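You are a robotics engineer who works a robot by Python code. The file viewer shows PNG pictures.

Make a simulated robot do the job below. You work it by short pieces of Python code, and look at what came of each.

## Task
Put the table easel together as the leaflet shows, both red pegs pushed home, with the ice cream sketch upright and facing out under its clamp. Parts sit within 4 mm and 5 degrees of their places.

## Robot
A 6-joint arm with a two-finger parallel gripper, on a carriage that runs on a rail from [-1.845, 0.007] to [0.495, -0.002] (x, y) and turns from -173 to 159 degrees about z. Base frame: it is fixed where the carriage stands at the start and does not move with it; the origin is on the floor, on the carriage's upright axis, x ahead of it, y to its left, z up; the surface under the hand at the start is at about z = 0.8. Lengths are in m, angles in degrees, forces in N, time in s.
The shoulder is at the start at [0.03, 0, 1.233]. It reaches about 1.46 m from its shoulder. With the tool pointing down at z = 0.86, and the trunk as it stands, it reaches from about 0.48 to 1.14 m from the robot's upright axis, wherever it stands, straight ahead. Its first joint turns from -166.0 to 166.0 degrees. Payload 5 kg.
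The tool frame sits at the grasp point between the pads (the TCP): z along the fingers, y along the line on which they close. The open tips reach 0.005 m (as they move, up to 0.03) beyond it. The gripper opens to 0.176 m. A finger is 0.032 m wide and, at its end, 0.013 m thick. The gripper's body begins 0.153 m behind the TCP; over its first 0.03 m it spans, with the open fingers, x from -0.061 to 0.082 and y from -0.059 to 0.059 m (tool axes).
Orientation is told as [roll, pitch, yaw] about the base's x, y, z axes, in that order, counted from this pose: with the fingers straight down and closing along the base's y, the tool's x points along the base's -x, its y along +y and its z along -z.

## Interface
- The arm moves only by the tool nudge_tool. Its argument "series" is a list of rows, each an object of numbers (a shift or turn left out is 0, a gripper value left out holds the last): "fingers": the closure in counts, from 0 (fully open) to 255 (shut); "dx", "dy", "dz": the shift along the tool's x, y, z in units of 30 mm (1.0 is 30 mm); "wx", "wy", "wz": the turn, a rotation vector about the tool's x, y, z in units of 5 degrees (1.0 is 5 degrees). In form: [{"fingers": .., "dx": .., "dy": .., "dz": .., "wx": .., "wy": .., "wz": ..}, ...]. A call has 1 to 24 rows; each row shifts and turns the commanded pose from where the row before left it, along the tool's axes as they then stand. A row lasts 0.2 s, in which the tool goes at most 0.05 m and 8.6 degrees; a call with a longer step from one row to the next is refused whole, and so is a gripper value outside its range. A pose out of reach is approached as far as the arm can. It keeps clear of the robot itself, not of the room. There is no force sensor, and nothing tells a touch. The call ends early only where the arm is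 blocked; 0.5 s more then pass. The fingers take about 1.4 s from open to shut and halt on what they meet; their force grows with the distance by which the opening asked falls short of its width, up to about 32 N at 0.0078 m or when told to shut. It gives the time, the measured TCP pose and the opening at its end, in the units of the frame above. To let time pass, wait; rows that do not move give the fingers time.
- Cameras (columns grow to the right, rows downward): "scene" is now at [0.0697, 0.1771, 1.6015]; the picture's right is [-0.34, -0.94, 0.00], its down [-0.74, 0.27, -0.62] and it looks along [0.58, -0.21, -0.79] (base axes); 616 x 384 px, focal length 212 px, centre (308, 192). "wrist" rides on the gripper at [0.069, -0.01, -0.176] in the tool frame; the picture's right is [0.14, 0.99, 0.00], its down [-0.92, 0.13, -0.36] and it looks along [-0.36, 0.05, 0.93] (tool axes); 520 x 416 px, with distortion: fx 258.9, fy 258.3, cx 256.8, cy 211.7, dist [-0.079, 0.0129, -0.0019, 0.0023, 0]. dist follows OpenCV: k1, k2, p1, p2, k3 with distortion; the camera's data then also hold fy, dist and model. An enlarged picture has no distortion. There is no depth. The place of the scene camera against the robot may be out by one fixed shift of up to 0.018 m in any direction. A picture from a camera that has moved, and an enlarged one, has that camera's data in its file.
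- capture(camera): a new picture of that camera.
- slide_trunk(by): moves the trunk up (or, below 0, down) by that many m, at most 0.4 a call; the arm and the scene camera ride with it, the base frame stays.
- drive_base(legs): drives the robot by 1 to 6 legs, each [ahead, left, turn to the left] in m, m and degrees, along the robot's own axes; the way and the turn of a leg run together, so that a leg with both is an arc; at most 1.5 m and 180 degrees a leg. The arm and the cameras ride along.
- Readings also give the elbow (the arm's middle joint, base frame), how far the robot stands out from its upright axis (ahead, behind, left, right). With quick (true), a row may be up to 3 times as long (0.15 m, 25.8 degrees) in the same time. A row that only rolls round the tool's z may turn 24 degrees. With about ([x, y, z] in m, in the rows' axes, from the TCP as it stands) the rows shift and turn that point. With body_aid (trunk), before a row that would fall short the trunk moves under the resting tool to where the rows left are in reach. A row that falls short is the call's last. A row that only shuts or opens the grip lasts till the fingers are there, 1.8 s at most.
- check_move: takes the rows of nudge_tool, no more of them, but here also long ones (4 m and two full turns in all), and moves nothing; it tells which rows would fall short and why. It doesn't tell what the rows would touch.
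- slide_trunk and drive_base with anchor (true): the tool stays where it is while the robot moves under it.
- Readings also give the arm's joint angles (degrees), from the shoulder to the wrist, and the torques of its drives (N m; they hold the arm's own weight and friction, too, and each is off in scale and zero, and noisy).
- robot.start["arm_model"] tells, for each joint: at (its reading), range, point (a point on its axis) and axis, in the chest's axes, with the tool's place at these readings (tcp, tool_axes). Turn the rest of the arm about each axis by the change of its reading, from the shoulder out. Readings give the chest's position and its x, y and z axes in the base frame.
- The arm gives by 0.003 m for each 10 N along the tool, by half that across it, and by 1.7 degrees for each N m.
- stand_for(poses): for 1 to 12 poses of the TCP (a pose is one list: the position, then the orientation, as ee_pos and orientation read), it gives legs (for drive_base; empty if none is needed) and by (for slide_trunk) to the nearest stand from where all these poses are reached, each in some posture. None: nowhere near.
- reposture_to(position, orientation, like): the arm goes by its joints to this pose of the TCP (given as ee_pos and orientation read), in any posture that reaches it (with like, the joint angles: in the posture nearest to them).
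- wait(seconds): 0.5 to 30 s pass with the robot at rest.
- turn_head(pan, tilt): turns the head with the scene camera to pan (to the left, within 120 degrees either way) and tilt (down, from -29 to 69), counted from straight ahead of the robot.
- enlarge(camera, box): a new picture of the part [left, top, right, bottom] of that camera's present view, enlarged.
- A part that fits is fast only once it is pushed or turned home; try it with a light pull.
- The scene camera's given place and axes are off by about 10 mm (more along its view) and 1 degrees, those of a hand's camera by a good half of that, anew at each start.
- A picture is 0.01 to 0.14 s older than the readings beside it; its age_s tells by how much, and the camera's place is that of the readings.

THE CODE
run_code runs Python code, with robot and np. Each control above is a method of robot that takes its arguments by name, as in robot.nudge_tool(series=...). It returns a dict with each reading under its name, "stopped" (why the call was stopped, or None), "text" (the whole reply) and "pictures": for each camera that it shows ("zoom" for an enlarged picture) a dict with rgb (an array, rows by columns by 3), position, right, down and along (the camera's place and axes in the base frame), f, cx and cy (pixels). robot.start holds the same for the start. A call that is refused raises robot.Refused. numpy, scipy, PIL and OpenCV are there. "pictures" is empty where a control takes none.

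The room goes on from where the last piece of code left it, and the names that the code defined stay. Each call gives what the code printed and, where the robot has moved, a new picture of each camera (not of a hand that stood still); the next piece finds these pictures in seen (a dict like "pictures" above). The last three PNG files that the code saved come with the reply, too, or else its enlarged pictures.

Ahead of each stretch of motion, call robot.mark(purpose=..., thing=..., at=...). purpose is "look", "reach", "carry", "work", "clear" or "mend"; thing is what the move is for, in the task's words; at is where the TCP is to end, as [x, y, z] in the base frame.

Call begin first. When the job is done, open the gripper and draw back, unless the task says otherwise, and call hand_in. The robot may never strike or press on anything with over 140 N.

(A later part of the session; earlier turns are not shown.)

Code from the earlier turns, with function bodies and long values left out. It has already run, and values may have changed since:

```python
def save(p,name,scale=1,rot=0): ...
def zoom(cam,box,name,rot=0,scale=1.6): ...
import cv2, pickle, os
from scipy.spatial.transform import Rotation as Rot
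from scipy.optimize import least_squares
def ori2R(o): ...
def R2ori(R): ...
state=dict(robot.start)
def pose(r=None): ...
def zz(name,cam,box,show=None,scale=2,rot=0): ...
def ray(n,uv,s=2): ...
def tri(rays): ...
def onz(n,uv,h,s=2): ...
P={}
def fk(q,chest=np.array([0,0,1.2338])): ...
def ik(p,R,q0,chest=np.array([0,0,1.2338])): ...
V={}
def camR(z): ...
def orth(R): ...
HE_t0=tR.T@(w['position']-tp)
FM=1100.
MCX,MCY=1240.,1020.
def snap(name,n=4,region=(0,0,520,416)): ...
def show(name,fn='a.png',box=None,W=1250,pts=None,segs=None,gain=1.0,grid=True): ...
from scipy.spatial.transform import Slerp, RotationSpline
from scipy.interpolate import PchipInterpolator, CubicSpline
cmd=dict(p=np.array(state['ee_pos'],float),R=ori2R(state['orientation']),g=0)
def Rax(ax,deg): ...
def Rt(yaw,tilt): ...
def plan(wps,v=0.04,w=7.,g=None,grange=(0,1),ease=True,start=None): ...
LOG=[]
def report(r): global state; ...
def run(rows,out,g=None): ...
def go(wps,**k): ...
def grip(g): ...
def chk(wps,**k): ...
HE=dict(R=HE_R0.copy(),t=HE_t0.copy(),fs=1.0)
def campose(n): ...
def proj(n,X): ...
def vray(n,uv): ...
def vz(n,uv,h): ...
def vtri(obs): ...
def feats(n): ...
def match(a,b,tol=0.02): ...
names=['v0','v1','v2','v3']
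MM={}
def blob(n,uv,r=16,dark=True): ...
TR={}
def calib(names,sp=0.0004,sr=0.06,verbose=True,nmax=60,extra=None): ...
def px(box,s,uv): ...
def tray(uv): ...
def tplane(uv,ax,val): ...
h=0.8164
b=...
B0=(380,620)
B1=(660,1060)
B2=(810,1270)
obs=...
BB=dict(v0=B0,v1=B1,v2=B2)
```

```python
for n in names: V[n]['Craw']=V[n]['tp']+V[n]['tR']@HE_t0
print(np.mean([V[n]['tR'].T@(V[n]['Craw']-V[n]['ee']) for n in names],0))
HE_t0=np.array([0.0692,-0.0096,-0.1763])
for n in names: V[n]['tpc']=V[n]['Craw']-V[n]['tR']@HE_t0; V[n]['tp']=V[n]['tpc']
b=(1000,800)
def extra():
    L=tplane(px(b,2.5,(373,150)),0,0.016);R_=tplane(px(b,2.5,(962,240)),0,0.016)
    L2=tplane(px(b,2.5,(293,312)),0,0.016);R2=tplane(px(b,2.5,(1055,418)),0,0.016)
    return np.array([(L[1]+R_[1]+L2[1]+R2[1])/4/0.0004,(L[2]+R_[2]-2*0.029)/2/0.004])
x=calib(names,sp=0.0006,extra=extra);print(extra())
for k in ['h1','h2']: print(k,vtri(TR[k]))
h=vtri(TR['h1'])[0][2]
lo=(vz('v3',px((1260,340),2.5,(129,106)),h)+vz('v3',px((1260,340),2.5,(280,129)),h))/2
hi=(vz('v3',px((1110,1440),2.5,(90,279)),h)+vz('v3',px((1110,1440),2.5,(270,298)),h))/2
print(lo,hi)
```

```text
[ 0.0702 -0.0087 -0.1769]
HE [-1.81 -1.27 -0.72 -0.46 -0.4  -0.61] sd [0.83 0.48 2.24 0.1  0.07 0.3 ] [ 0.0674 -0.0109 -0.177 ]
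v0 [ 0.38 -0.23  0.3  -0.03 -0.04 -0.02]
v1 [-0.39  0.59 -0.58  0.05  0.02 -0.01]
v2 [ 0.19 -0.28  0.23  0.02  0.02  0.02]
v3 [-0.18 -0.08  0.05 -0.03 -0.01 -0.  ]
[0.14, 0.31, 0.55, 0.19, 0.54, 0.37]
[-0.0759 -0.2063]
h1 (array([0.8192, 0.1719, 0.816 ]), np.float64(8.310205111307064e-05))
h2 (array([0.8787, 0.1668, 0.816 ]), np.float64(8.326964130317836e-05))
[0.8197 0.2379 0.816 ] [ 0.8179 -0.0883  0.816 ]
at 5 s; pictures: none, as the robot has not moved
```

```python
Rg=Rt(-90.3,30)
robot.mark(purpose='reach',thing='first upright',at=[0.819,0.096,0.835])
r=go([((0.8188,0.076,0.868),Rg),((0.8189,0.096,0.8352),Rg)],v=0.028)
r=grip(255)
snap('v4');show('v4')
```

```text
t 6.6 stopped None pos [0.8192 0.0972 0.8367] ori [0.2, 30.2, -90.0] grip 0.0451
  err mm [0.3 1.2 1.5] deg [ 0.2  -0.17  0.2 ] q [5.1, 57.6, 0.0, 100.2, 54.0, 38.3, 37.1] tq [-2.25, -95.05, -2.46, -11.01, 1.15, 1.48, -0.02] chest [0.0002, 0.0001, 1.2338]
t 7.7 stopped None pos [0.8191 0.097  0.8368] ori [0.1, 30.2, -90.2] grip 0.018
  err mm [0.2 1.  1.6] deg [ 0.2  -0.09  0.05] q [5.1, 57.6, 0.0, 100.3, 54.1, 38.2, 37.0] tq [-1.64, -94.44, -3.35, -10.84, 1.24, 1.59, 0.12] chest [0.0003, 0.0001, 1.2338]
a.png v4 box [0, 0, 2500, 2000] scale 0.5
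at 8 s; pictures: scene, wrist, a.png
```

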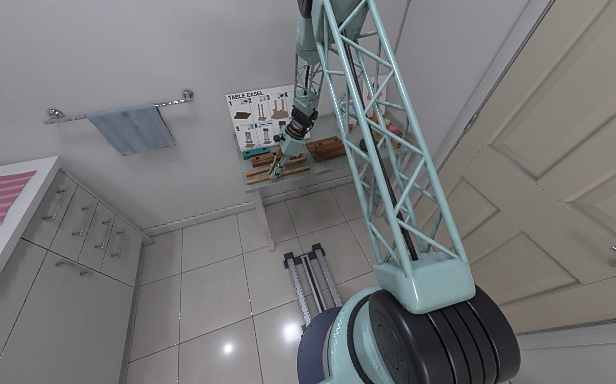

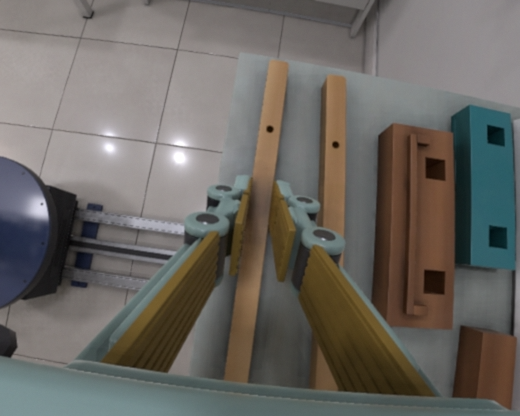

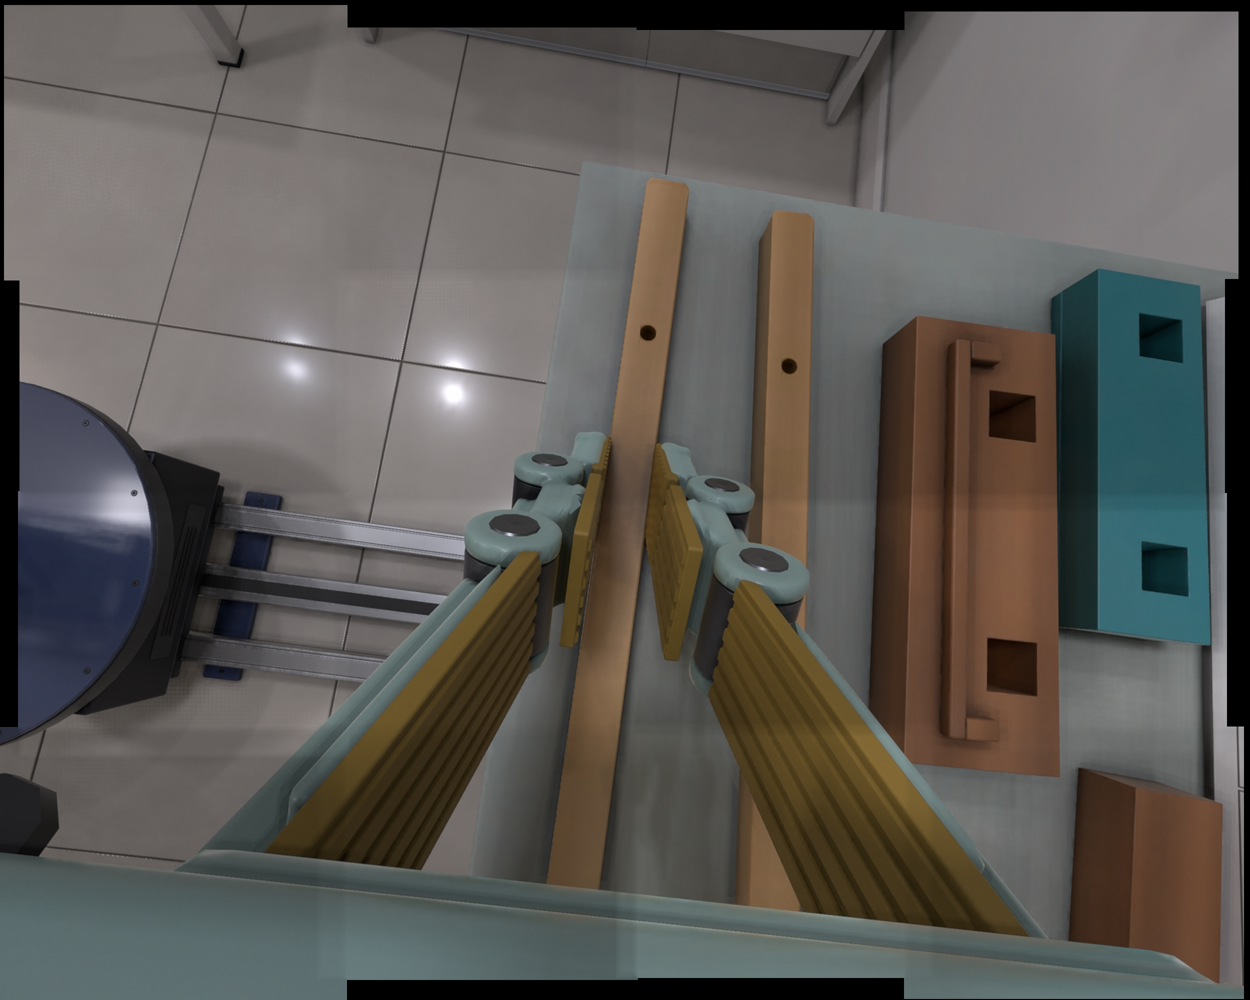

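```python
def addview(n):
    V[n]['tpc']=V[n]['tp'].copy()
addview('v4')
TR['h2']['v4']=blob('v4',(1578,732),r=24)
print(vtri(TR['h2']))
def T(R,p): M=np.eye(4);M[:3,:3]=R;M[:3,3]=p;return M
def ap(M,X): return np.atleast_2d(X)@M[:3,:3].T+M[:3,3]
def dT(x): return T(Rot.from_rotvec(np.radians(x[3:6])).as_matrix(),np.array(x[:3])*1e-3)
inv=np.linalg.inv
def toolT(n): return T(V[n].get('tR2',V[n]['tR']),V[n].get('tp2',V[n]['tp']))
from scipy.ndimage import map_coordinates, gaussian_filter
def fimg(n):
    if 'fl' not in V[n]: V[n]['fl']=cv2.GaussianBlur(V[n]['img'].astype(np.float32),(0,0),0.8)
    return V[n]['fl']
def edgepts(n,A,B,search=6,step=8,t0=0.08,t1=0.92,ming=1.0):
    a,b=proj(n,[A,B]);L=np.linalg.norm(b-a);d=(b-a)/L;nr=np.array([-d[1],d[0]])
    k=max(2,int(L*(t1-t0)/step));ts=np.linspace(t0,t1,k);im=fimg(n);out=[]
    ss=np.arange(-search-1,search+1.01,0.25);hw=min(3,L*(t1-t0)/k/2)
    for t in ts:
        c=a+(b-a)*t
        if not(20<c[0]<im.shape[1]-20 and 20<c[1]<im.shape[0]-20): continue
        pp=c+ss[:,None,None]*nr+np.linspace(-hw,hw,5)[None,:,None]*d
        pr=np.stack([map_coordinates(im[...,ch],[pp[...,1]-0.5,pp[...,0]-0.5],order=1).mean(1) for ch in range(3)],1)
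        g=np.linalg.norm(pr[8:]-pr[:-8],axis=1)/2;s=ss[4:-4];i=g.argmax()
        if g[i]<ming or i in(0,len(g)-1): continue
        m=(abs(s-s[i])<=2);w=(g-0.6*g[i]).clip(0)*m
        out.append(c+nr*(w*s).sum()/w.sum())
    return np.array(out).reshape(-1,2)
def eres(n,A,B,pts):
    a,b=proj(n,[A,B]);d=(b-a)/np.linalg.norm(b-a);return (pts-a)@np.array([-d[1],d[0]])
def efit(model,x0,prior,searches=(8,4,3),extra=None,verbose=True,sig=0.6):
    "model(x)->list of (view,A,B); prior: sd per parameter"
    x=np.array(x0,float);x0=x.copy();prior=np.array(prior,float)
    for se in searches:
        E=model(x);pts=[edgepts(e[0],e[1],e[2],se) for e in E]
        def f(x):
            o=[]
            for e,p in zip(model(x),pts):
                if len(p): r_=eres(e[0],e[1],e[2],p)/sig;o.append(np.sign(r_)*1.5*np.sqrt(np.log1p((r_/1.5)**2))*min(1,np.sqrt(4/len(p))))
            o.append((x-x0)/prior)
            if extra: o.append(np.ravel(extra(x)))
            return np.concatenate(o)
        s=least_squares(f,x,x_scale=prior,max_nfev=40);x=s.x
    sd=np.sqrt(np.diag(np.linalg.inv(s.jac.T@s.jac)))
    if verbose:
        print('x',x.round(2),'\nsd',sd.round(2));print('res',[ (e[0],round(float(np.median(eres(e[0],e[1],e[2],p))),1)) if len(p) else None for e,p in zip(model(x),pts)])
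    return x
def overlay(n,E,fn,box=None,pad=60,W=1200,gain=1.4,pts=None):
    segs=[proj(n,[e[1],e[2]]) for e in E if e[0]==n]
    if box is None:
        a=np.concatenate(segs);box=(max(0,a[:,0].min()-pad),max(0,a[:,1].min()-pad),a[:,0].max()+pad,a[:,1].max()+pad)
        if box[3]-box[1]>box[2]-box[0]: W=int(W*(box[2]-box[0])/(box[3]-box[1]))
    show(n,fn,box,W=W,segs=segs,gain=gain,pts=pts)
# stick frame: origin lower end centre, x to the back, z up the stick
SW=0.009;SH=0.0707
def stick_edges(n,M,far=True):
    E=[]
    for s in(-1,1):
        E.append((n,*ap(M,[(-SW,s*SW,0.005),(-SW,s*SW,0.112)])))
        if far: E.append((n,*ap(M,[(-SW,s*SW,0.2),(-SW,s*SW,0.265)])))
    E.append((n,*ap(M,[(-0.007,-0.006,0),(-0.007,0.006,0)])))
    return E
M0=T(np.array([[0,0,-1],[1,0,0],[0,-1,0]]).T,[0.8197,0.2425,0.807]);print(np.linalg.det(M0[:3,:3]))
hp=blob('v4',(1295,665),r=26)
xs=efit(lambda x:stick_edges('v4',M0@dT(x)),np.zeros(6),[0.5,3,3,2,0.2,0.5],extra=lambda x:(proj('v4',ap(M0@dT(x),(-SW,0,SH)))[0]-hp)/0.5)
Ms=M0@dT(xs);G1=inv(toolT('v4'))@Ms;print(G1,hp)
overlay('v4',stick_edges('v4',Ms),'a.png',box=(1150,320,1500,900),W=600,pts=proj('v4',ap(Ms,(-SW,0,SH))))
def Efr(p,yaw,lean): return T(Rax([0,0,1],yaw)@Rax([0,1,0],lean),p)
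EA=Efr([0.923,-0.244,0.860],2.0,12.5)
def tool_for(M,G): X=M@inv(G);return X[:3,3],X[:3,:3]
def at(E,x=0,y=0,z=0): return E@T(np.eye(3),[x,y,z])
pf,Rf=tool_for(at(EA,0,-0.05,0.07),G1);print(pf,R2ori(Rf))
sl=Slerp([0,1],Rot.from_matrix([cmd['R'],Rf]))
wp=[((0.819,0.09,0.89),cmd['R']),((0.85,-0.02,1.0),sl(0.4).as_matrix()),((0.9,-0.18,1.06),sl(0.8).as_matrix()),(pf,Rf)]
rows,out=plan(wp)
for p,R in out: print(p,ap(T(R,p)@G1,[(0,0,0),(0,0,0.337)]).ravel())
chk(wp)
```

```text
(array([0.8786, 0.167 , 0.8156]), np.float64(0.0005983293319987968))
1.0
x [-0.15  0.18  0.1   0.41 -0.35 -0.03] 
sd [0.29 0.09 0.24 0.02 0.13 0.47]
res [('v4', -0.1), ('v4', 0.5), ('v4', 0.1), ('v4', -0.4), ('v4', 0.1)]
[[-0.5086 -0.0043 -0.861   0.1096]
 [-0.0014  1.     -0.0042  0.0006]
 [ 0.861  -0.001  -0.5086  0.0975]
 [ 0.      0.      0.      1.    ]] [1296.0113  666.1344]
a.png v4 box [1150, 320, 1500, 900] scale 1.7143
[ 0.9435 -0.2933  1.075 ] [ -0.321  -46.9253   2.3624]
[0.8189 0.0945 0.8572] [ 0.8203  0.2382  0.8275  0.8171 -0.0988  0.8309]
[0.819  0.0894 0.8926] [ 0.8194  0.2328  0.862   0.8189 -0.1041  0.8675]
[0.8205 0.0803 0.9159] [ 0.8115  0.2212  0.8762  0.8373 -0.1137  0.9034]
[0.8238 0.0669 0.9358] [ 0.8065  0.204   0.8867  0.8567 -0.1254  0.9369]
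[0.8286 0.0503 0.953 ] [ 0.8038  0.1823  0.8942  0.8764 -0.1383  0.9686]
[0.8344 0.0313 0.968 ] [ 0.8031  0.1572  0.8994  0.8957 -0.1513  0.9986]
[0.8406 0.0112 0.9814] [ 0.8041  0.1297  0.903   0.914  -0.1636  1.0273]
[ 0.8468 -0.0092  0.9936] [ 0.8064  0.101   0.9057  0.9306 -0.1743  1.0552]
[ 0.8527 -0.0292  1.0053] [ 0.8096  0.0719  0.9081  0.945  -0.1828  1.0824]
[ 0.8588 -0.0501  1.0164] [ 0.8145  0.0411  0.9104  0.9576 -0.1907  1.1087]
[ 0.8655 -0.0722  1.0267] [ 0.8212  0.0085  0.9125  0.9687 -0.1985  1.1338]
[ 0.8726 -0.0958  1.0362] [ 0.8297 -0.0259  0.9145  0.9782 -0.2065  1.1573]
[ 0.8804 -0.1207  1.0448] [ 0.8403 -0.062   0.9165  0.9862 -0.2149  1.179 ]
[ 0.889  -0.1471  1.0524] [ 0.8529 -0.0995  0.9184  0.9927 -0.224   1.1986]
[ 0.8982 -0.1748  1.0589] [ 0.8675 -0.1385  0.9202  0.9978 -0.2341  1.2159]
[ 0.909  -0.205   1.0645] [ 0.8847 -0.1797  0.9221  1.0023 -0.2464  1.2308]
[ 0.9218 -0.2386  1.0694] [ 0.9051 -0.2239  0.9244  1.0069 -0.2623  1.2433]
[ 0.9361 -0.2747  1.0734] [ 0.9279 -0.27    0.927   1.0111 -0.2808  1.2534]
[ 0.9435 -0.2933  1.075 ] [ 0.9399 -0.2934  0.9283  1.0128 -0.2909  1.2574]
[0.8189 0.0945 0.8572] [  5.  56.   0. 101.  52.  39.  39.] 0.0
[0.8205 0.0803 0.9159] [  5.  51.   0. 102.  46.  38.  40.] 0.0
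[0.8286 0.0503 0.953 ] [  5.  46.   0. 104.  38.  33.  36.] 0.0
[0.8406 0.0112 0.9814] [  5.  43.   0. 105.  32.  28.  29.] 0.0
[ 0.8527 -0.0292  1.0053] [  6.  41.   0. 107.  28.  21.  20.] 0.0
[ 0.8655 -0.0722  1.0267] [  8.  39.   0. 110.  31.  14.   5.] 0.0
[ 0.8804 -0.1207  1.0448] [ 11.  37.   0. 112.  56.   8. -35.] 0.0
[ 0.8982 -0.1748  1.0589] [  15.   38.    0.  113.  114.    9. -108.] 0.0
[ 0.9218 -0.2386  1.0694] [  20.   39.    0.  112.  128.   17. -138.] 0.0
[ 0.9435 -0.2933  1.075 ] [  24.   42.    0.  109.  126.   24. -147.] 0.0
[ 0.9435 -0.2933  1.075 ] [  24.   42.    0.  109.  126.   24. -147.] 0.0
19 every row is in reach
at 8 s; pictures: scene, wrist, a.png
```

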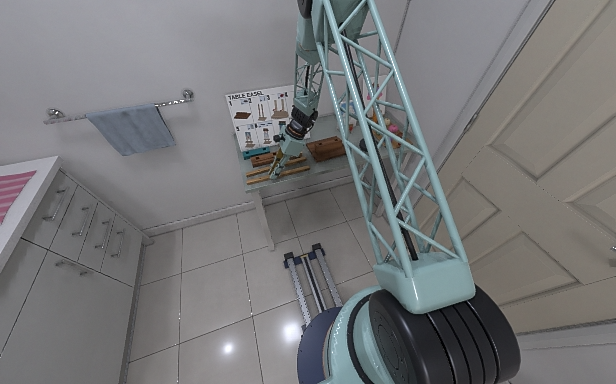

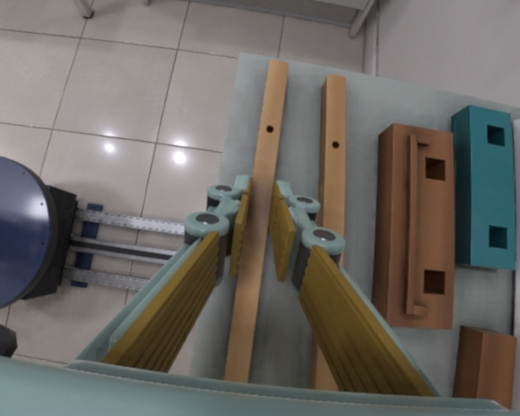

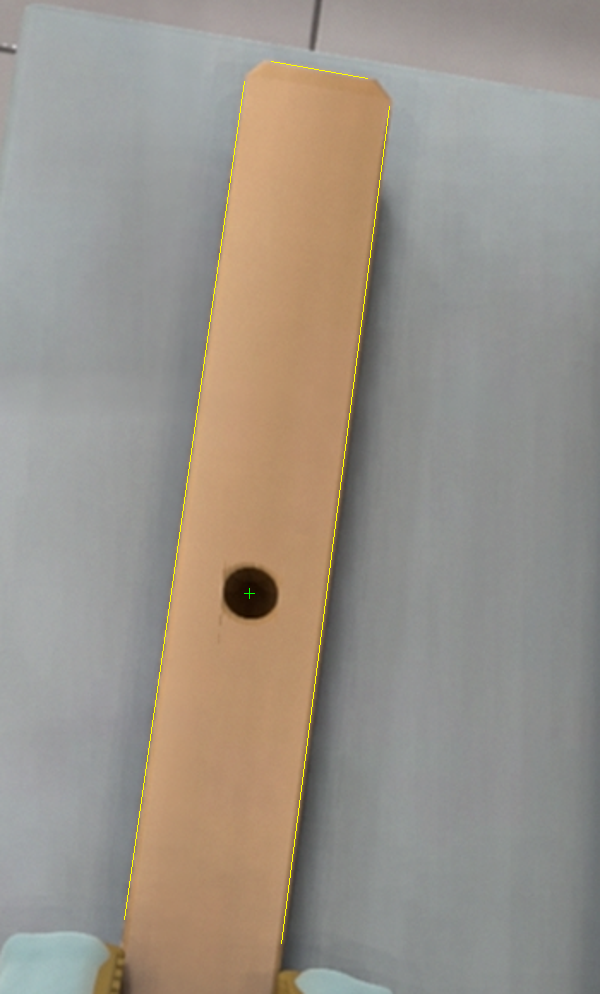

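```python
def qnow():
    q,e=ik(cmd['p'],cmd['R'],state['joint angles'],chest());return q
def chest(): return np.array(state['chest position'],float)
def mkrows(out,g=None,grange=(0,1)):
    rows=[];p,R=cmd['p'],cmd['R'];n=len(out)
    for k,(p2,R2) in enumerate(out):
        d=R.T@(p2-p)/0.03;wv=np.degrees(Rot.from_matrix(R.T@R2).as_rotvec())/5
        row={a:round(float(b),5) for a,b in dict(dx=d[0],dy=d[1],dz=d[2],wx=wv[0],wy=wv[1],wz=wv[2]).items()}
        if g is not None:
            fr=np.clip(((k+1)/n-grange[0])/(grange[1]-grange[0]),0,1);row['fingers']=int(round(cmd['g']+(g-cmd['g'])*fr))
        rows.append(row);p,R=p2,R2
    return rows
def jplan(qs,v=0.04,w=7.,wj=12.,ps=None):
    "path through joint waypoints qs (start is added); ps: optional TCP positions to follow instead of the joint path's"
    qs=np.array([qnow()]+list(qs));ch=chest();F=[fk(q,ch) for q in qs];Tt=[0]
    for i in range(1,len(qs)):
        Tt.append(Tt[-1]+max(np.linalg.norm(F[i][0]-F[i-1][0])/v,np.degrees(Rot.from_matrix(F[i][1]@F[i-1][1].T).magnitude())/w,abs(qs[i]-qs[i-1]).max()/wj))
    qi=PchipInterpolator(Tt,qs);tt=np.linspace(0,Tt[-1],400);Q=qi(tt);FF=[fk(q,ch) for q in Q]
    c=[0]+[max(np.linalg.norm(FF[i][0]-FF[i-1][0])/v,np.degrees(Rot.from_matrix(FF[i][1]@FF[i-1][1].T).magnitude())/w,abs(Q[i]-Q[i-1]).max()/wj)+1e-6 for i in range(1,400)]
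    c=np.cumsum(c);n=int(np.ceil(c[-1]+1));sp=np.ones(n);sp[0]=sp[-1]=0.5
    ts=np.interp(np.cumsum(sp)/sp.sum()*c[-1],c,tt);Qs=qi(ts)
    out=[(lambda F:(F[0],orth(F[1])))(fk(q,ch)) for q in Qs]
    return out,Qs
def IK(p,R,seed):
    q,e=ik(np.array(p,float),R,seed,chest());assert e<0.05,e;return q
q0=qnow();q1=IK((0.819,0.085,0.90),cmd['R'],q0);qB=IK(pf,Rf,[24,42,0,109,-54,-24,33]);print(q0,q1,qB)
out,Qs=jplan([q1,qB])
for (p,R),q in zip(out,Qs): print(p,ap(T(R,p)@G1,[(0,0,0),(0,0,0.337)]).ravel(),q.round(0))
print(robot.check_move(series=mkrows(out))['text'])
```

```text
[  5.1291  57.6857   0.     100.3301  53.9055  38.0719  37.23  ] [  5.9205  52.7715   0.     101.0987  49.4742  40.897   42.0317] [ 24.2294  41.5458   0.     109.0432 -53.7771 -23.5166  32.5401]
[0.8201 0.0949 0.8542] [ 0.8221  0.2387  0.8252  0.8173 -0.0982  0.827 ] [  5.  56.   0. 101.  53.  39.  39.]
[0.8207 0.0898 0.8918] [ 0.8234  0.2337  0.8632  0.8169 -0.1033  0.8642] [  6.  54.   0. 101.  51.  41.  42.]
[0.8105 0.0617 0.9136] [ 0.8044  0.2039  0.8779  0.82   -0.1323  0.8955] [  7.  51.   0. 102.  45.  41.  42.]
[0.8015 0.0268 0.9257] [ 0.7863  0.1655  0.8804  0.8252 -0.1668  0.9209] [  8.  49.   0. 102.  39.  39.  42.]
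[ 0.7959 -0.01    0.9334] [ 0.7729  0.1237  0.8776  0.8326 -0.2014  0.9435] [  9.  48.   0. 103.  32.  38.  42.]
[ 0.7936 -0.0476  0.939 ] [ 0.7641  0.0798  0.8725  0.8422 -0.2348  0.9648] [ 10.  47.   0. 104.  26.  35.  42.]
[ 0.7945 -0.0854  0.9439] [ 0.7597  0.0344  0.8668  0.854  -0.2664  0.9859] [ 11.  46.   0. 104.  20.  33.  41.]
[ 0.7987 -0.1229  0.9491] [ 0.7594 -0.012   0.8615  0.8682 -0.2956  1.0075] [ 12.  45.   0. 105.  15.  30.  41.]
[ 0.8059 -0.1594  0.9552] [ 0.7634 -0.0586  0.8575  0.8844 -0.3217  1.03  ] [ 13.  44.   0. 105.   9.  26.  41.]
[ 0.8157 -0.1932  0.9624] [ 0.7712 -0.1031  0.8555  0.9017 -0.3432  1.0527] [ 14.  44.   0. 106.   3.  22.  40.]
[ 0.8276 -0.2234  0.9707] [ 0.7824 -0.1444  0.8557  0.9196 -0.3598  1.0756] [ 15.  43.   0. 106.  -3.  19.  40.]
[ 0.8411 -0.2497  0.9801] [ 0.7963 -0.182   0.8579  0.9375 -0.3713  1.0983] [ 16.  43.   0. 106.  -9.  15.  39.]
[ 0.8556 -0.2718  0.9904] [ 0.8126 -0.2151  0.8622  0.9549 -0.3778  1.1207] [ 17.  42.   0. 107. -14.  10.  38.]
[ 0.8707 -0.2892  1.0014] [ 0.8304 -0.2433  0.8681  0.971  -0.3793  1.1425] [ 18.  42.   0. 107. -20.   6.  38.]
[ 0.8858 -0.3021  1.0129] [ 0.8492 -0.2662  0.8755  0.9855 -0.3759  1.1635] [ 19.  42.   0. 107. -25.   2.  37.]
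[ 0.9003 -0.3102  1.0247] [ 0.8683 -0.2836  0.884   0.9977 -0.3681  1.1835] [ 20.  42.   0. 108. -31.  -3.  36.]
[ 0.9136 -0.3138  1.0364] [ 0.887  -0.2954  0.8933  1.0072 -0.3563  1.2022] [ 21.  42.   0. 108. -36.  -7.  36.]
[ 0.9252 -0.3129  1.048 ] [ 0.9047 -0.3015  0.9032  1.0134 -0.3409  1.2197] [ 22.  42.   0. 108. -41. -12.  35.]
[ 0.9346 -0.3078  1.0592] [ 0.9207 -0.3021  0.9132  1.0161 -0.3226  1.2358] [ 23.  42.   0. 109. -46. -16.  34.]
[ 0.9413 -0.299   1.0698] [ 0.9342 -0.2976  0.9233  1.0149 -0.3019  1.2505] [ 24.  42.   0. 109. -51. -21.  33.]
[ 0.9435 -0.2933  1.075 ] [ 0.9399 -0.2934  0.9283  1.0128 -0.2909  1.2574] [ 24.  42.   0. 109. -54. -24.  33.]
every row is in reach
at 8 s; pictures: scene, wrist
```

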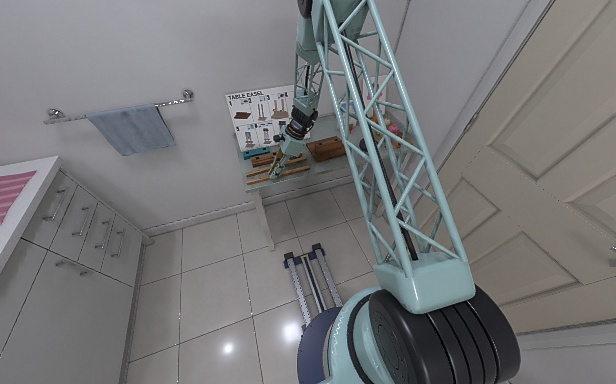

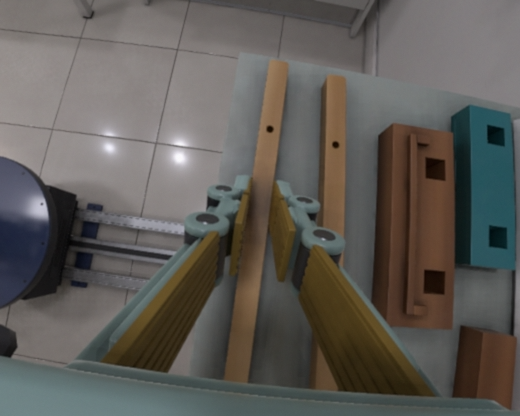

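```python
qm=np.array([11.5,39.5,0,105,-4,17,39])
out,Qs=jplan([q1,qm,qB])
for (p,R),q in zip(out,Qs): print(p,ap(T(R,p)@G1,[(0,0,0),(0,0,0.337)]).ravel(),q.round(0))
out,Qs=jplan([q1,qm])
robot.mark(purpose='carry',thing='first upright',at=[0.92,-0.293,0.965])
r=run(mkrows(out),out)
snap('v5');addview('v5');show('v5')
```

```text
[0.8198 0.095  0.8546] [ 0.8219  0.2388  0.8259  0.8166 -0.0981  0.8272] [  5.  56.   0. 101.  53.  39.  39.]
[0.8195 0.0885 0.893 ] [ 0.8219  0.2324  0.8642  0.8158 -0.1046  0.8655] [  6.  53.   0. 101.  50.  41.  42.]
[0.8175 0.0644 0.9231] [ 0.8121  0.2065  0.8869  0.8271 -0.1297  0.9057] [  6.  50.   0. 102.  45.  40.  42.]
[0.8178 0.0338 0.9449] [ 0.8041  0.172   0.8976  0.8424 -0.1597  0.9432] [  7.  48.   0. 102.  39.  39.  42.]
[0.8207 0.003  0.9615] [ 0.8     0.1357  0.9024  0.8586 -0.1877  0.9768] [  8.  46.   0. 103.  33.  36.  41.]
[ 0.8257 -0.0277  0.9759] [ 0.7995  0.0981  0.9051  0.8756 -0.2134  1.0087] [  8.  44.   0. 103.  27.  34.  41.]
[ 0.8327 -0.058   0.9892] [ 0.8019  0.0596  0.9071  0.8931 -0.2365  1.0397] [  9.  43.   0. 103.  22.  31.  41.]
[ 0.8412 -0.0876  1.0019] [ 0.807   0.0206  0.909   0.9108 -0.2568  1.0698] [  9.  42.   0. 104.  16.  28.  40.]
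[ 0.8509 -0.1163  1.0139] [ 0.8143 -0.0184  0.9111  0.9286 -0.274   1.0985] [ 10.  41.   0. 104.  10.  25.  40.]
[ 0.8614 -0.1438  1.0246] [ 0.823  -0.0571  0.9127  0.946  -0.2882  1.1248] [ 10.  40.   0. 104.   4.  22.  40.]
[ 0.872  -0.1703  1.0324] [ 0.8325 -0.0954  0.9126  0.9626 -0.2996  1.147 ] [ 11.  40.   0. 105.  -2.  18.  39.]
[ 0.8825 -0.1961  1.0368] [ 0.8425 -0.1334  0.9104  0.9781 -0.3088  1.1642] [ 12.  40.   0. 105.  -8.  14.  39.]
[ 0.8944 -0.2204  1.0426] [ 0.8557 -0.1698  0.9105  0.9926 -0.3159  1.1816] [ 13.  40.   0. 106. -14.  10.  38.]
[ 0.9069 -0.2423  1.0495] [ 0.871  -0.2031  0.9128  1.0054 -0.3203  1.1988] [ 15.  40.   0. 106. -21.   6.  37.]
[ 0.9189 -0.2609  1.0568] [ 0.8873 -0.2323  0.9165  1.0156 -0.3216  1.215 ] [ 16.  40.   0. 107. -27.   1.  37.]
[ 0.9296 -0.2757  1.0637] [ 0.9033 -0.2566  0.9207  1.0227 -0.3198  1.2294] [ 18.  40.   0. 107. -33.  -4.  36.]
[ 0.938  -0.2864  1.0695] [ 0.9178 -0.2751  0.9246  1.0258 -0.3149  1.2414] [ 20.  40.   0. 108. -39.  -9.  35.]
[ 0.9433 -0.2925  1.0735] [ 0.9296 -0.2874  0.9275  1.0244 -0.307   1.2503] [ 21.  41.   0. 108. -45. -15.  34.]
[ 0.9446 -0.2942  1.0752] [ 0.9376 -0.2931  0.9286  1.018  -0.2968  1.2559] [ 23.  41.   0. 109. -51. -21.  33.]
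[ 0.9435 -0.2933  1.075 ] [ 0.9399 -0.2934  0.9283  1.0128 -0.2909  1.2574] [ 24.  42.   0. 109. -54. -24.  33.]
t 10.6 stopped None pos [ 0.8753 -0.1766  1.0328] ori [10.0, -15.4, -48.3] grip 0.018
  err mm [ 0.0282  2.121  -1.0817] deg [ 0.24  0.23 -0.05] q [11.4, 39.5, 0.0, 104.9, -3.8, 17.3, 38.9] tq [-2.67, -86.33, -3.75, -16.01, 0.88, -0.5, -0.14] chest [0.0004, 0.0001, 1.2338]
a.png v5 box [0, 0, 2500, 2000] scale 0.5
at 11 s; pictures: scene, wrist, a.png
```

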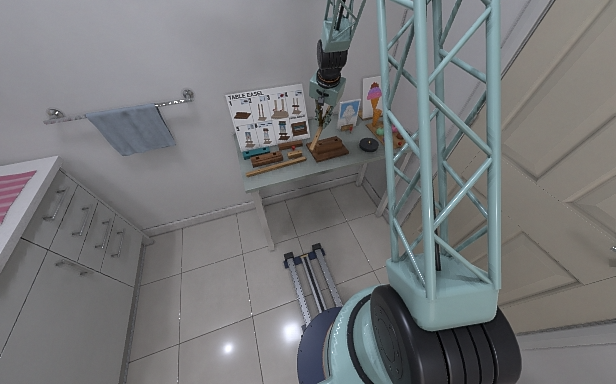

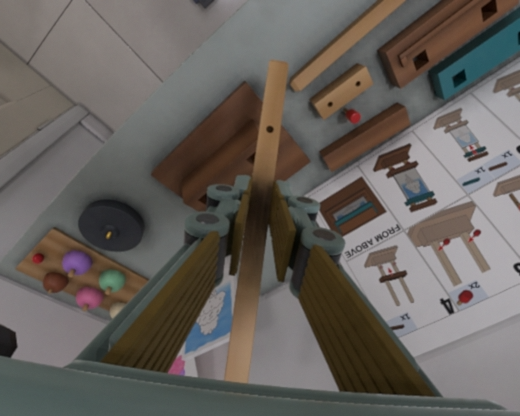

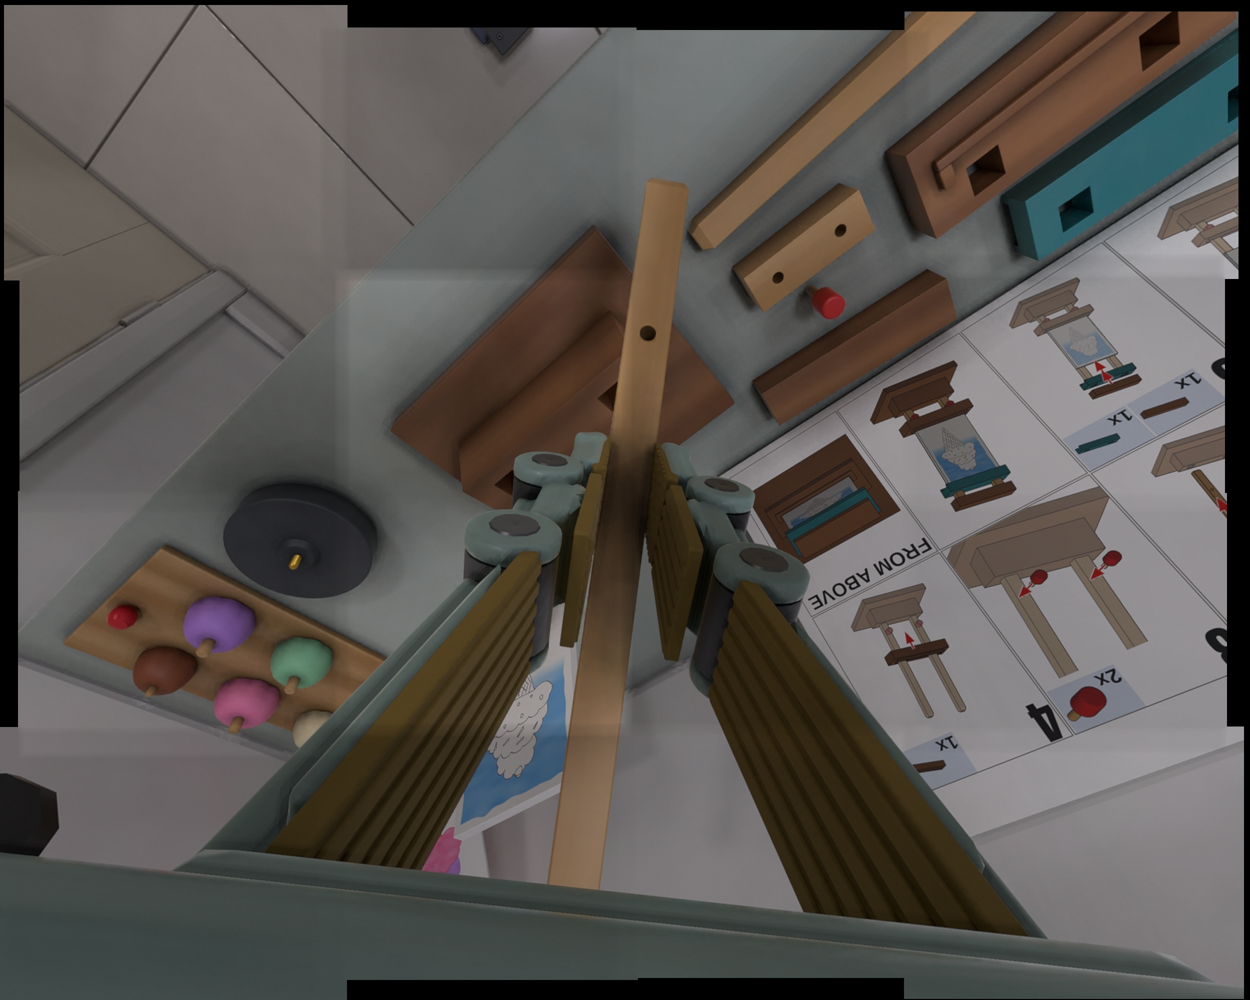

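```python
print(blob('v5',(1295,665),r=26))
pf,Rf=tool_for(at(EA,0,-0.05,0.028),G1);qB=IK(pf,Rf,qB);print(qB)
qn=np.array([19.5,41.5,0,108.5,-40,-13,31])
out,Qs=jplan([qn,qB])
for (p,R),q in zip(out,Qs): print(p,ap(T(R,p)@G1,[(0,0,0),(0,0,0.337)]).ravel(),q.round(0))
out,Qs=jplan([qn])
print(robot.check_move(series=mkrows(out))['text'])
```

```text
[1295.9517  666.746 ]
[ 24.5492  44.2307   0.     110.5541 -47.2816 -26.3024  25.0689]
[ 0.8807 -0.1856  1.036 ] [ 0.8394 -0.121   0.911   0.9771 -0.3009  1.1605] [ 12.  40.   0. 105.  -7.  16.  39.]
[ 0.8929 -0.2021  1.0401] [ 0.8506 -0.15    0.9097  0.9947 -0.2991  1.1753] [ 12.  40.   0. 105. -14.  12.  38.]
[ 0.9058 -0.2199  1.0439] [ 0.865  -0.1799  0.9088  1.0097 -0.2986  1.189 ] [ 13.  40.   0. 106. -20.   8.  37.]
[ 0.9181 -0.2373  1.0471] [ 0.881  -0.2084  0.9082  1.0213 -0.2979  1.2012] [ 14.  40.   0. 106. -25.   4.  36.]
[ 0.929  -0.2527  1.0498] [ 0.8971 -0.2335  0.9079  1.0286 -0.296   1.2118] [ 16.  41.   0. 107. -31.  -2.  35.]
[ 0.9375 -0.2648  1.0519] [ 0.9124 -0.2539  0.9078  1.0312 -0.2923  1.2208] [ 18.  41.   0. 108. -36.  -8.  33.]
[ 0.9429 -0.2732  1.0531] [ 0.9256 -0.2685  0.9075  1.0285 -0.2867  1.2279] [ 20.  42.   0. 109. -41. -14.  31.]
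[ 0.9392 -0.2867  1.0413] [ 0.9306 -0.2858  0.8948  1.0146 -0.2887  1.2212] [ 23.  43.   0. 110. -45. -22.  27.]
[ 0.9344 -0.2936  1.034 ] [ 0.9308 -0.2938  0.8873  1.0037 -0.2912  1.2163] [ 25.  44.   0. 111. -47. -26.  25.]
every row is in reach
at 11 s; pictures: scene, wrist
```

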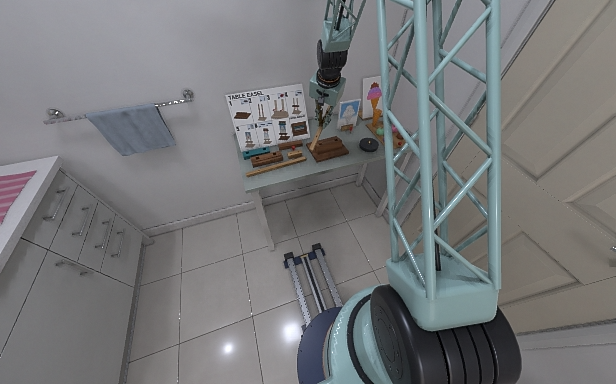

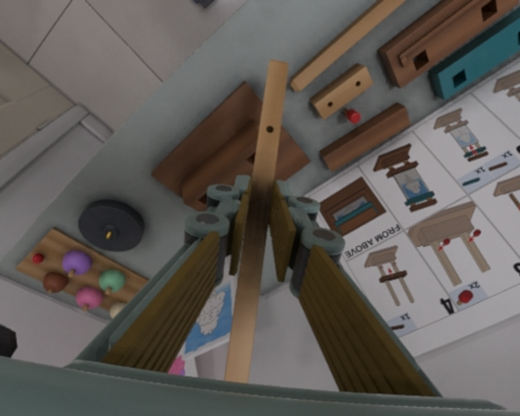

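```python
r=run(mkrows(out),out)
snap('v6');addview('v6');show('v6');print(blob('v6',(1295,665),r=26))
```

```text
t 12.9 stopped None pos [ 0.9423 -0.2714  1.0549] ori [1.2, -40.9, -8.9] grip 0.018
  err mm [-0.019   0.348   1.6208] deg [-0.1  -0.16 -0.28] q [19.4, 41.4, 0.0, 108.5, -39.0, -12.8, 30.3] tq [-1.12, -87.8, -2.21, -17.35, -0.52, -0.52, 0.8] chest [0.0003, 0.0001, 1.2338]
a.png v6 box [0, 0, 2500, 2000] scale 0.5
[1295.8503  668.1873]
at 13 s; pictures: scene, wrist, a.png
```

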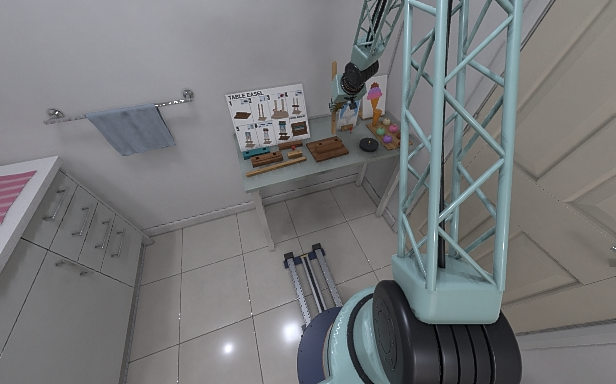

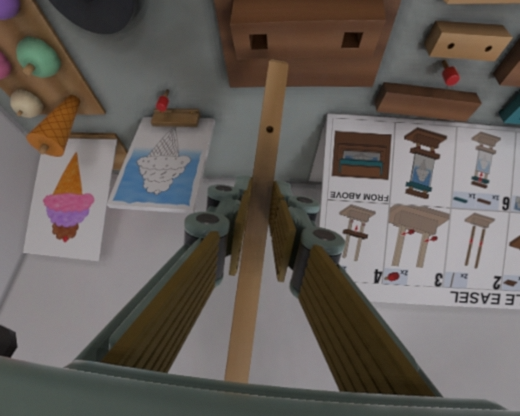

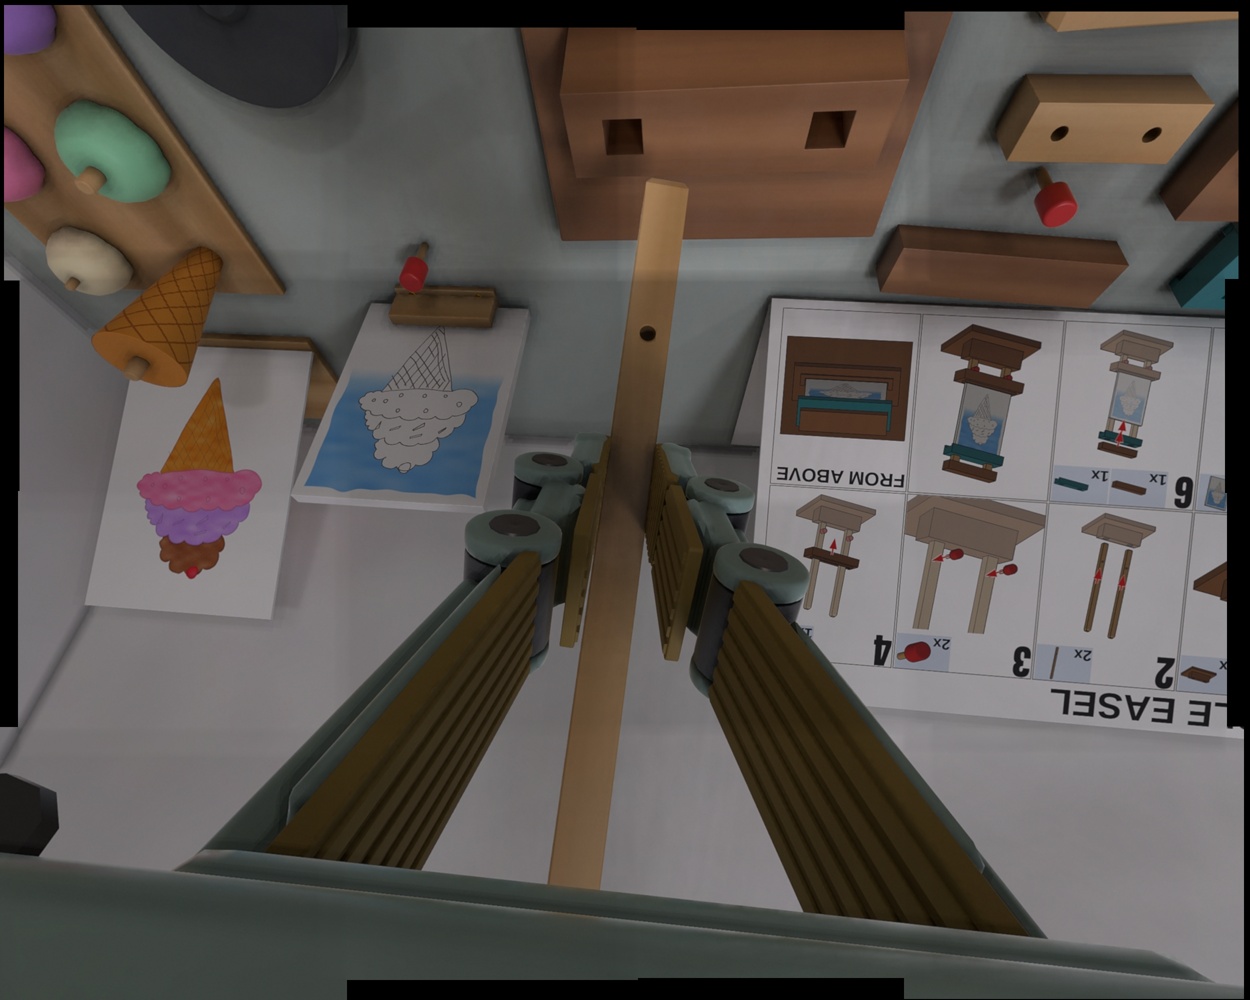

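```python
def addmatches(n):
    for a in names:
        if a!=n and (a,n) not in MM:
            ms=match(a,n,tol=0.004)
            if len(ms)>=8: MM[a,n]=ms
    if n not in names: names.append(n)
def addblob(k,n,r=22):
    p=vtri(TR[k])[0];uv=proj(n,p)[0];TR[k][n]=blob(n,uv,r);print(k,n,TR[k][n]-uv)
for n in['v4','v5','v6']: addmatches(n)
for k in['bl','br']:
    for n in['v5','v6']: addblob(k,n,26)
for k in [k for k in TR if k[0]=='s']: del TR[k]
print({k:len(v) for k,v in MM.items()})
b=(1000,800)
x=calib(names,sp=0.0006,extra=extra);print(extra())
for k in TR: print(k,vtri(TR[k]))
for n in names: print(n,((V[n]['tp2']-V[n]['ee'])*1000).round(2),(R2ori(V[n]['tR2'])-V[n]['ori']).round(2))
show('v6','a.png',(1020,40,1920,500),gain=1.8,W=1350)
```

```text
bl v5 [-4.3983  4.7416]
code14:8: RuntimeWarning: invalid value encountered in scalar divide
  return np.array([x+0.5+(xx*w).sum()/w.sum(),y+0.5+(yy*w).sum()/w.sum()])
bl v6 [nan nan]
br v5 [-2.8359  3.9804]
br v6 [nan nan]
{('v0', 'v1'): 474, ('v0', 'v2'): 188, ('v0', 'v3'): 60, ('v1', 'v2'): 286, ('v1', 'v3'): 72, ('v2', 'v3'): 121, ('v0', 'v4'): 33, ('v1', 'v4'): 47, ('v2', 'v4'): 51, ('v3', 'v4'): 131, ('v0', 'v5'): 205, ('v1', 'v5'): 244, ('v2', 'v5'): 162, ('v3', 'v5'): 20, ('v0', 'v6'): 401, ('v1', 'v6'): 367, ('v2', 'v6'): 119, ('v3', 'v6'): 20, ('v5', 'v6'): 405}
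Traceback (most recent call last):
  File "code25", line 16, in <module>
    x=calib(names,sp=0.0006,extra=extra);print(extra())
  File "code14", line 46, in calib
    s=least_squares(f,x,args=(c,),diff_step=None,x_scale=np.tile([1,1,1,.1,.1,.1],len(names)+1),max_nfev=30);x=s.x
ValueError: Residuals are not finite in the initial point.
at 13 s; pictures: none, as the robot has not moved
```

```python
TR['bl']['v6']=blob('v6',(2303,269),28);TR['br']['v6']=blob('v6',(2119,267),28)
TR['bl']['v5']=blob('v5',(1681,459),22);TR['br']['v5']=blob('v5',(1556,555),22)
x=calib(names,sp=0.0006,extra=extra);print(extra())
for k in TR: print(k,vtri(TR[k]))
for n in names: print(n,((V[n]['tp2']-V[n]['ee'])*1000).round(2),(R2ori(V[n]['tR2'])-V[n]['ori']).round(2))
show('v6','a.png',(1020,40,1920,500),gain=1.8,W=1350)
```

```text
HE [-1.19 -1.58 -2.45 -0.42 -0.39 -0.61] sd [0.44 0.38 0.87 0.06 0.04 0.09] [ 0.068  -0.0112 -0.1787]
v0 [ 0.63  0.05 -0.08 -0.03 -0.04  0.02]
v1 [-0.31  0.38 -0.99  0.02  0.02  0.03]
v2 [ 0.09 -0.69  0.06 -0.    0.04  0.06]
v3 [-0.58  0.12  0.36 -0.06  0.    0.05]
v4 [ 0.32  0.09 -0.12 -0.04 -0.07 -0.03]
v5 [0.1  1.07 0.73 0.05 0.   0.01]
v6 [-0.24 -1.02  0.04  0.09  0.05 -0.11]
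[0.14, 0.33, 0.57, 0.19, 0.55, 0.38, 0.3, 0.33, 0.38, 0.43, 0.2, 0.19, 0.16, 0.4, 0.21, 0.16, 0.18, 0.08, 0.19]
[-0.4103  0.119 ]
h1 (array([0.8183, 0.1713, 0.8193]), np.float64(8.358280549963118e-05))
h2 (array([0.8776, 0.1662, 0.8193]), np.float64(8.829527447277138e-05))
bl (array([ 0.9397, -0.0257,  0.8286]), np.float64(5.717531614477319e-05))
br (array([ 0.9394, -0.0697,  0.8287]), np.float64(7.291383801747559e-05))
v0 [0.13 1.85 1.02] [-0.03 -0.04  0.02]
v1 [-0.27  1.4   0.76] [-0.05 -0.05 -0.05]
v2 [-0.7   0.78  0.1 ] [-0.   -0.01  0.04]
v3 [0.59 1.31 0.88] [-0.07 -0.09 -0.09]
v4 [ 0.08  1.71 -0.68] [ 0.05 -0.02  0.08]
v5 [-0.1  -0.14  1.35] [-0.01 -0.04 -0.01]
v6 [ 0.38  0.61 -0.21] [-0.11  0.11  0.05]
a.png v6 box [1020, 40, 1920, 500] scale 1.5
at 13 s; pictures: a.png
```

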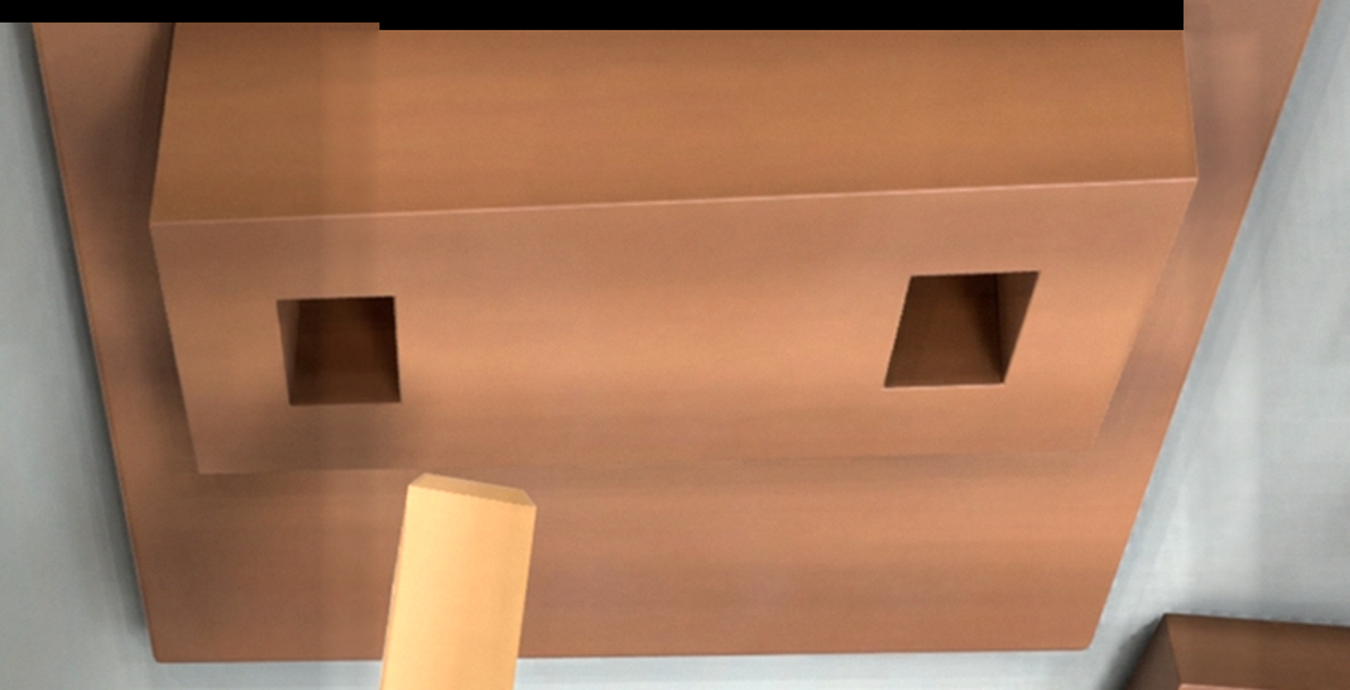

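```python
def addview(n):
    V[n]['tpc']=V[n]['tp'].copy();V[n]['tp']=(V[n]['tpc']+V[n]['ee'])/2
for n in names: V[n]['tp']=(V[n]['tpc']+V[n]['ee'])/2
x=calib(names,sp=0.0005,extra=extra)
for k in TR: print(k,vtri(TR[k]))
B6=(1020,40)
o6={'sR_fr':(276,299),'sR_fl':(395,296),'sR_bl':(402,402),'sR_br':(289,405),'sL_fr':(910,276),'sL_fl':(1040,270),'sL_bl':(1004,383),'sL_br':(884,387),'bk_tfl':(1197,178),'bk_tfr':(151,225),'bk_tbr':(199,473),'pl_bl':(1089,650)}
obs['sR_fr']=dict(v0=(165,403));obs['sR_br']=dict(v0=(188,481));obs['bk_tfr']=dict(v0=(62,339))
for k,o in obs.items():
    o={n:px(BB[n],2,uv) for n,uv in o.items()}
    if k in o6:
        o['v6']=px(B6,1.5,o6[k]);p,e=vtri(o);P[k]=p;print(k,p,round(e*1000,2))
def base_E(x): return Efr(x[:3]*1e-3,x[3],x[4])
def base_model(x,views):
    E=base_E(x);hw,sp,hl,hf,hb=x[5:10]*1e-3;o=[]
    def sock(n,s,which):
        c=[(-hw,s*sp-hw,0),(-hw,s*sp+hw,0),(hw,s*sp+hw,0),(hw,s*sp-hw,0)]
        for i in which: o.append((n,*ap(E,[c[i],c[(i+1)%4]])))
    for n,spec in views.items():
        if 'L' in spec: sock(n,1,range(4))
        if 'R' in spec: sock(n,-1,range(4))
        if 'f' in spec: o.append((n,*ap(E,[(-hf,-hl,0),(-hf,hl,0)])))
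        if 'r' in spec: o.append((n,*ap(E,[(-hf,-hl,0),(hb*0.5,-hl,0)])))
        if 'l' in spec: o.append((n,*ap(E,[(-hf,hl,0),(hb,hl,0)])))
        if 'b' in spec: o.append((n,*ap(E,[(hb,0.0,0),(hb,hl,0)])))
        if 'v' in spec: o.append((n,*ap(E,[(-hf,hl,0),(-hf,hl,-0.045)])))
        if 'w' in spec: o.append((n,*ap(E,[(-hf,-hl,0),(-hf,-hl,-0.04)])))
        if 'u' in spec: o.append((n,*ap(E,[(hb,hl,0),(hb,hl,-0.035)])))
    return o
bv=dict(v0='Rrw',v1='Llvub',v2='Llvub',v6='LRfrvw')
c=np.mean([P[k] for k in P if k[:2] in('sL','sR')],0)
xb=np.r_[c*1000,2,12.5,9.5,50,77,23,23]
xb=efit(lambda x:base_model(x,bv),xb,[3,3,3,2,3,1,2,3,3,3],searches=(7,4,3))
overlay('v6',base_model(xb,bv),'a.png');overlay('v2',base_model(xb,bv),'b.png',W=800)
```

```text
HE [-1.3  -1.44 -2.03 -0.43 -0.39 -0.62] sd [0.4  0.36 0.78 0.05 0.04 0.09] [ 0.0679 -0.011  -0.1783]
v0 [ 0.44  0.24 -0.01 -0.03 -0.04  0.02]
v1 [-0.25  0.23 -0.52  0.02  0.02  0.03]
v2 [-0.26 -0.57 -0.19 -0.    0.05  0.05]
v3 [ 0.03  0.1   0.53 -0.06  0.    0.05]
v4 [ 0.17  0.1  -0.22 -0.04 -0.08 -0.03]
v5 [-0.07  0.28  0.74  0.04 -0.01  0.  ]
v6 [-0.07 -0.37 -0.33  0.09  0.06 -0.11]
[0.13, 0.32, 0.58, 0.2, 0.55, 0.4, 0.31, 0.32, 0.37, 0.43, 0.2, 0.2, 0.16, 0.43, 0.2, 0.15, 0.18, 0.08, 0.17]
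h1 (array([0.8185, 0.1704, 0.8193]), np.float64(9.35733015558818e-05))
h2 (array([0.8776, 0.1654, 0.8193]), np.float64(8.424247579165931e-05))
bl (array([ 0.9396, -0.0261,  0.8285]), np.float64(7.357261616811755e-05))
br (array([ 0.9394, -0.0701,  0.8287]), np.float64(6.89327414727284e-05))
sL_fl [ 0.9114 -0.1836  0.8658] 0.3
sL_bl [ 0.9289 -0.1828  0.8624] 0.32
sL_br [ 0.9298 -0.2013  0.8625] 0.22
sL_fr [ 0.9121 -0.2021  0.8656] 0.16
sR_fl [ 0.9151 -0.2793  0.8663] 0.27
sR_bl [ 0.9328 -0.2784  0.8629] 0.19
bk_tfl [ 0.8982 -0.1666  0.8678] 0.32
pl_bl [ 1.0038 -0.1375  0.8208] 0.68
sR_fr [ 0.9161 -0.2979  0.8656] 0.17
sR_br [ 0.934  -0.2973  0.862 ] 0.18
bk_tfr [ 0.9044 -0.3156  0.8689] 0.17
x [ 922.44 -240.35  864.21    2.36   11.59    9.17   47.91   74.69   21.91   21.93] 
sd [0.05 0.03 0.08 0.03 0.15 0.03 0.03 0.04 0.07 0.1 ]
res [('v0', 0.5), ('v0', 0.5), ('v0', -0.1), ('v0', -0.3), ('v0', 0.4), ('v0', -0.1), ('v1', 0.4), ('v1', 0.0), ('v1', -0.1), ('v1', 0.0), ('v1', -0.3), ('v1', 0.0), ('v1', 0.4), ('v1', -0.1), ('v2', 0.4), ('v2', 0.0), ('v2', -0.1), ('v2', 0.1), ('v2', -0.3), ('v2', 0.1), ('v2', 0.0), ('v2', 0.0), ('v6', -0.1), ('v6', -0.4), ('v6', 0.5), ('v6', -0.2), ('v6', -0.0), ('v6', -0.4), ('v6', 0.3), ('v6', 0.1), ('v6', -0.2), ('v6', 0.1), ('v6', -0.1), ('v6', 0.2)]
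a.png v6 box [1059, 0, 1880, 379] scale 1.4616
b.png v2 box [1050, 1353, 1289, 1739] scale 2.0795
at 13 s; pictures: a.png, b.png
```

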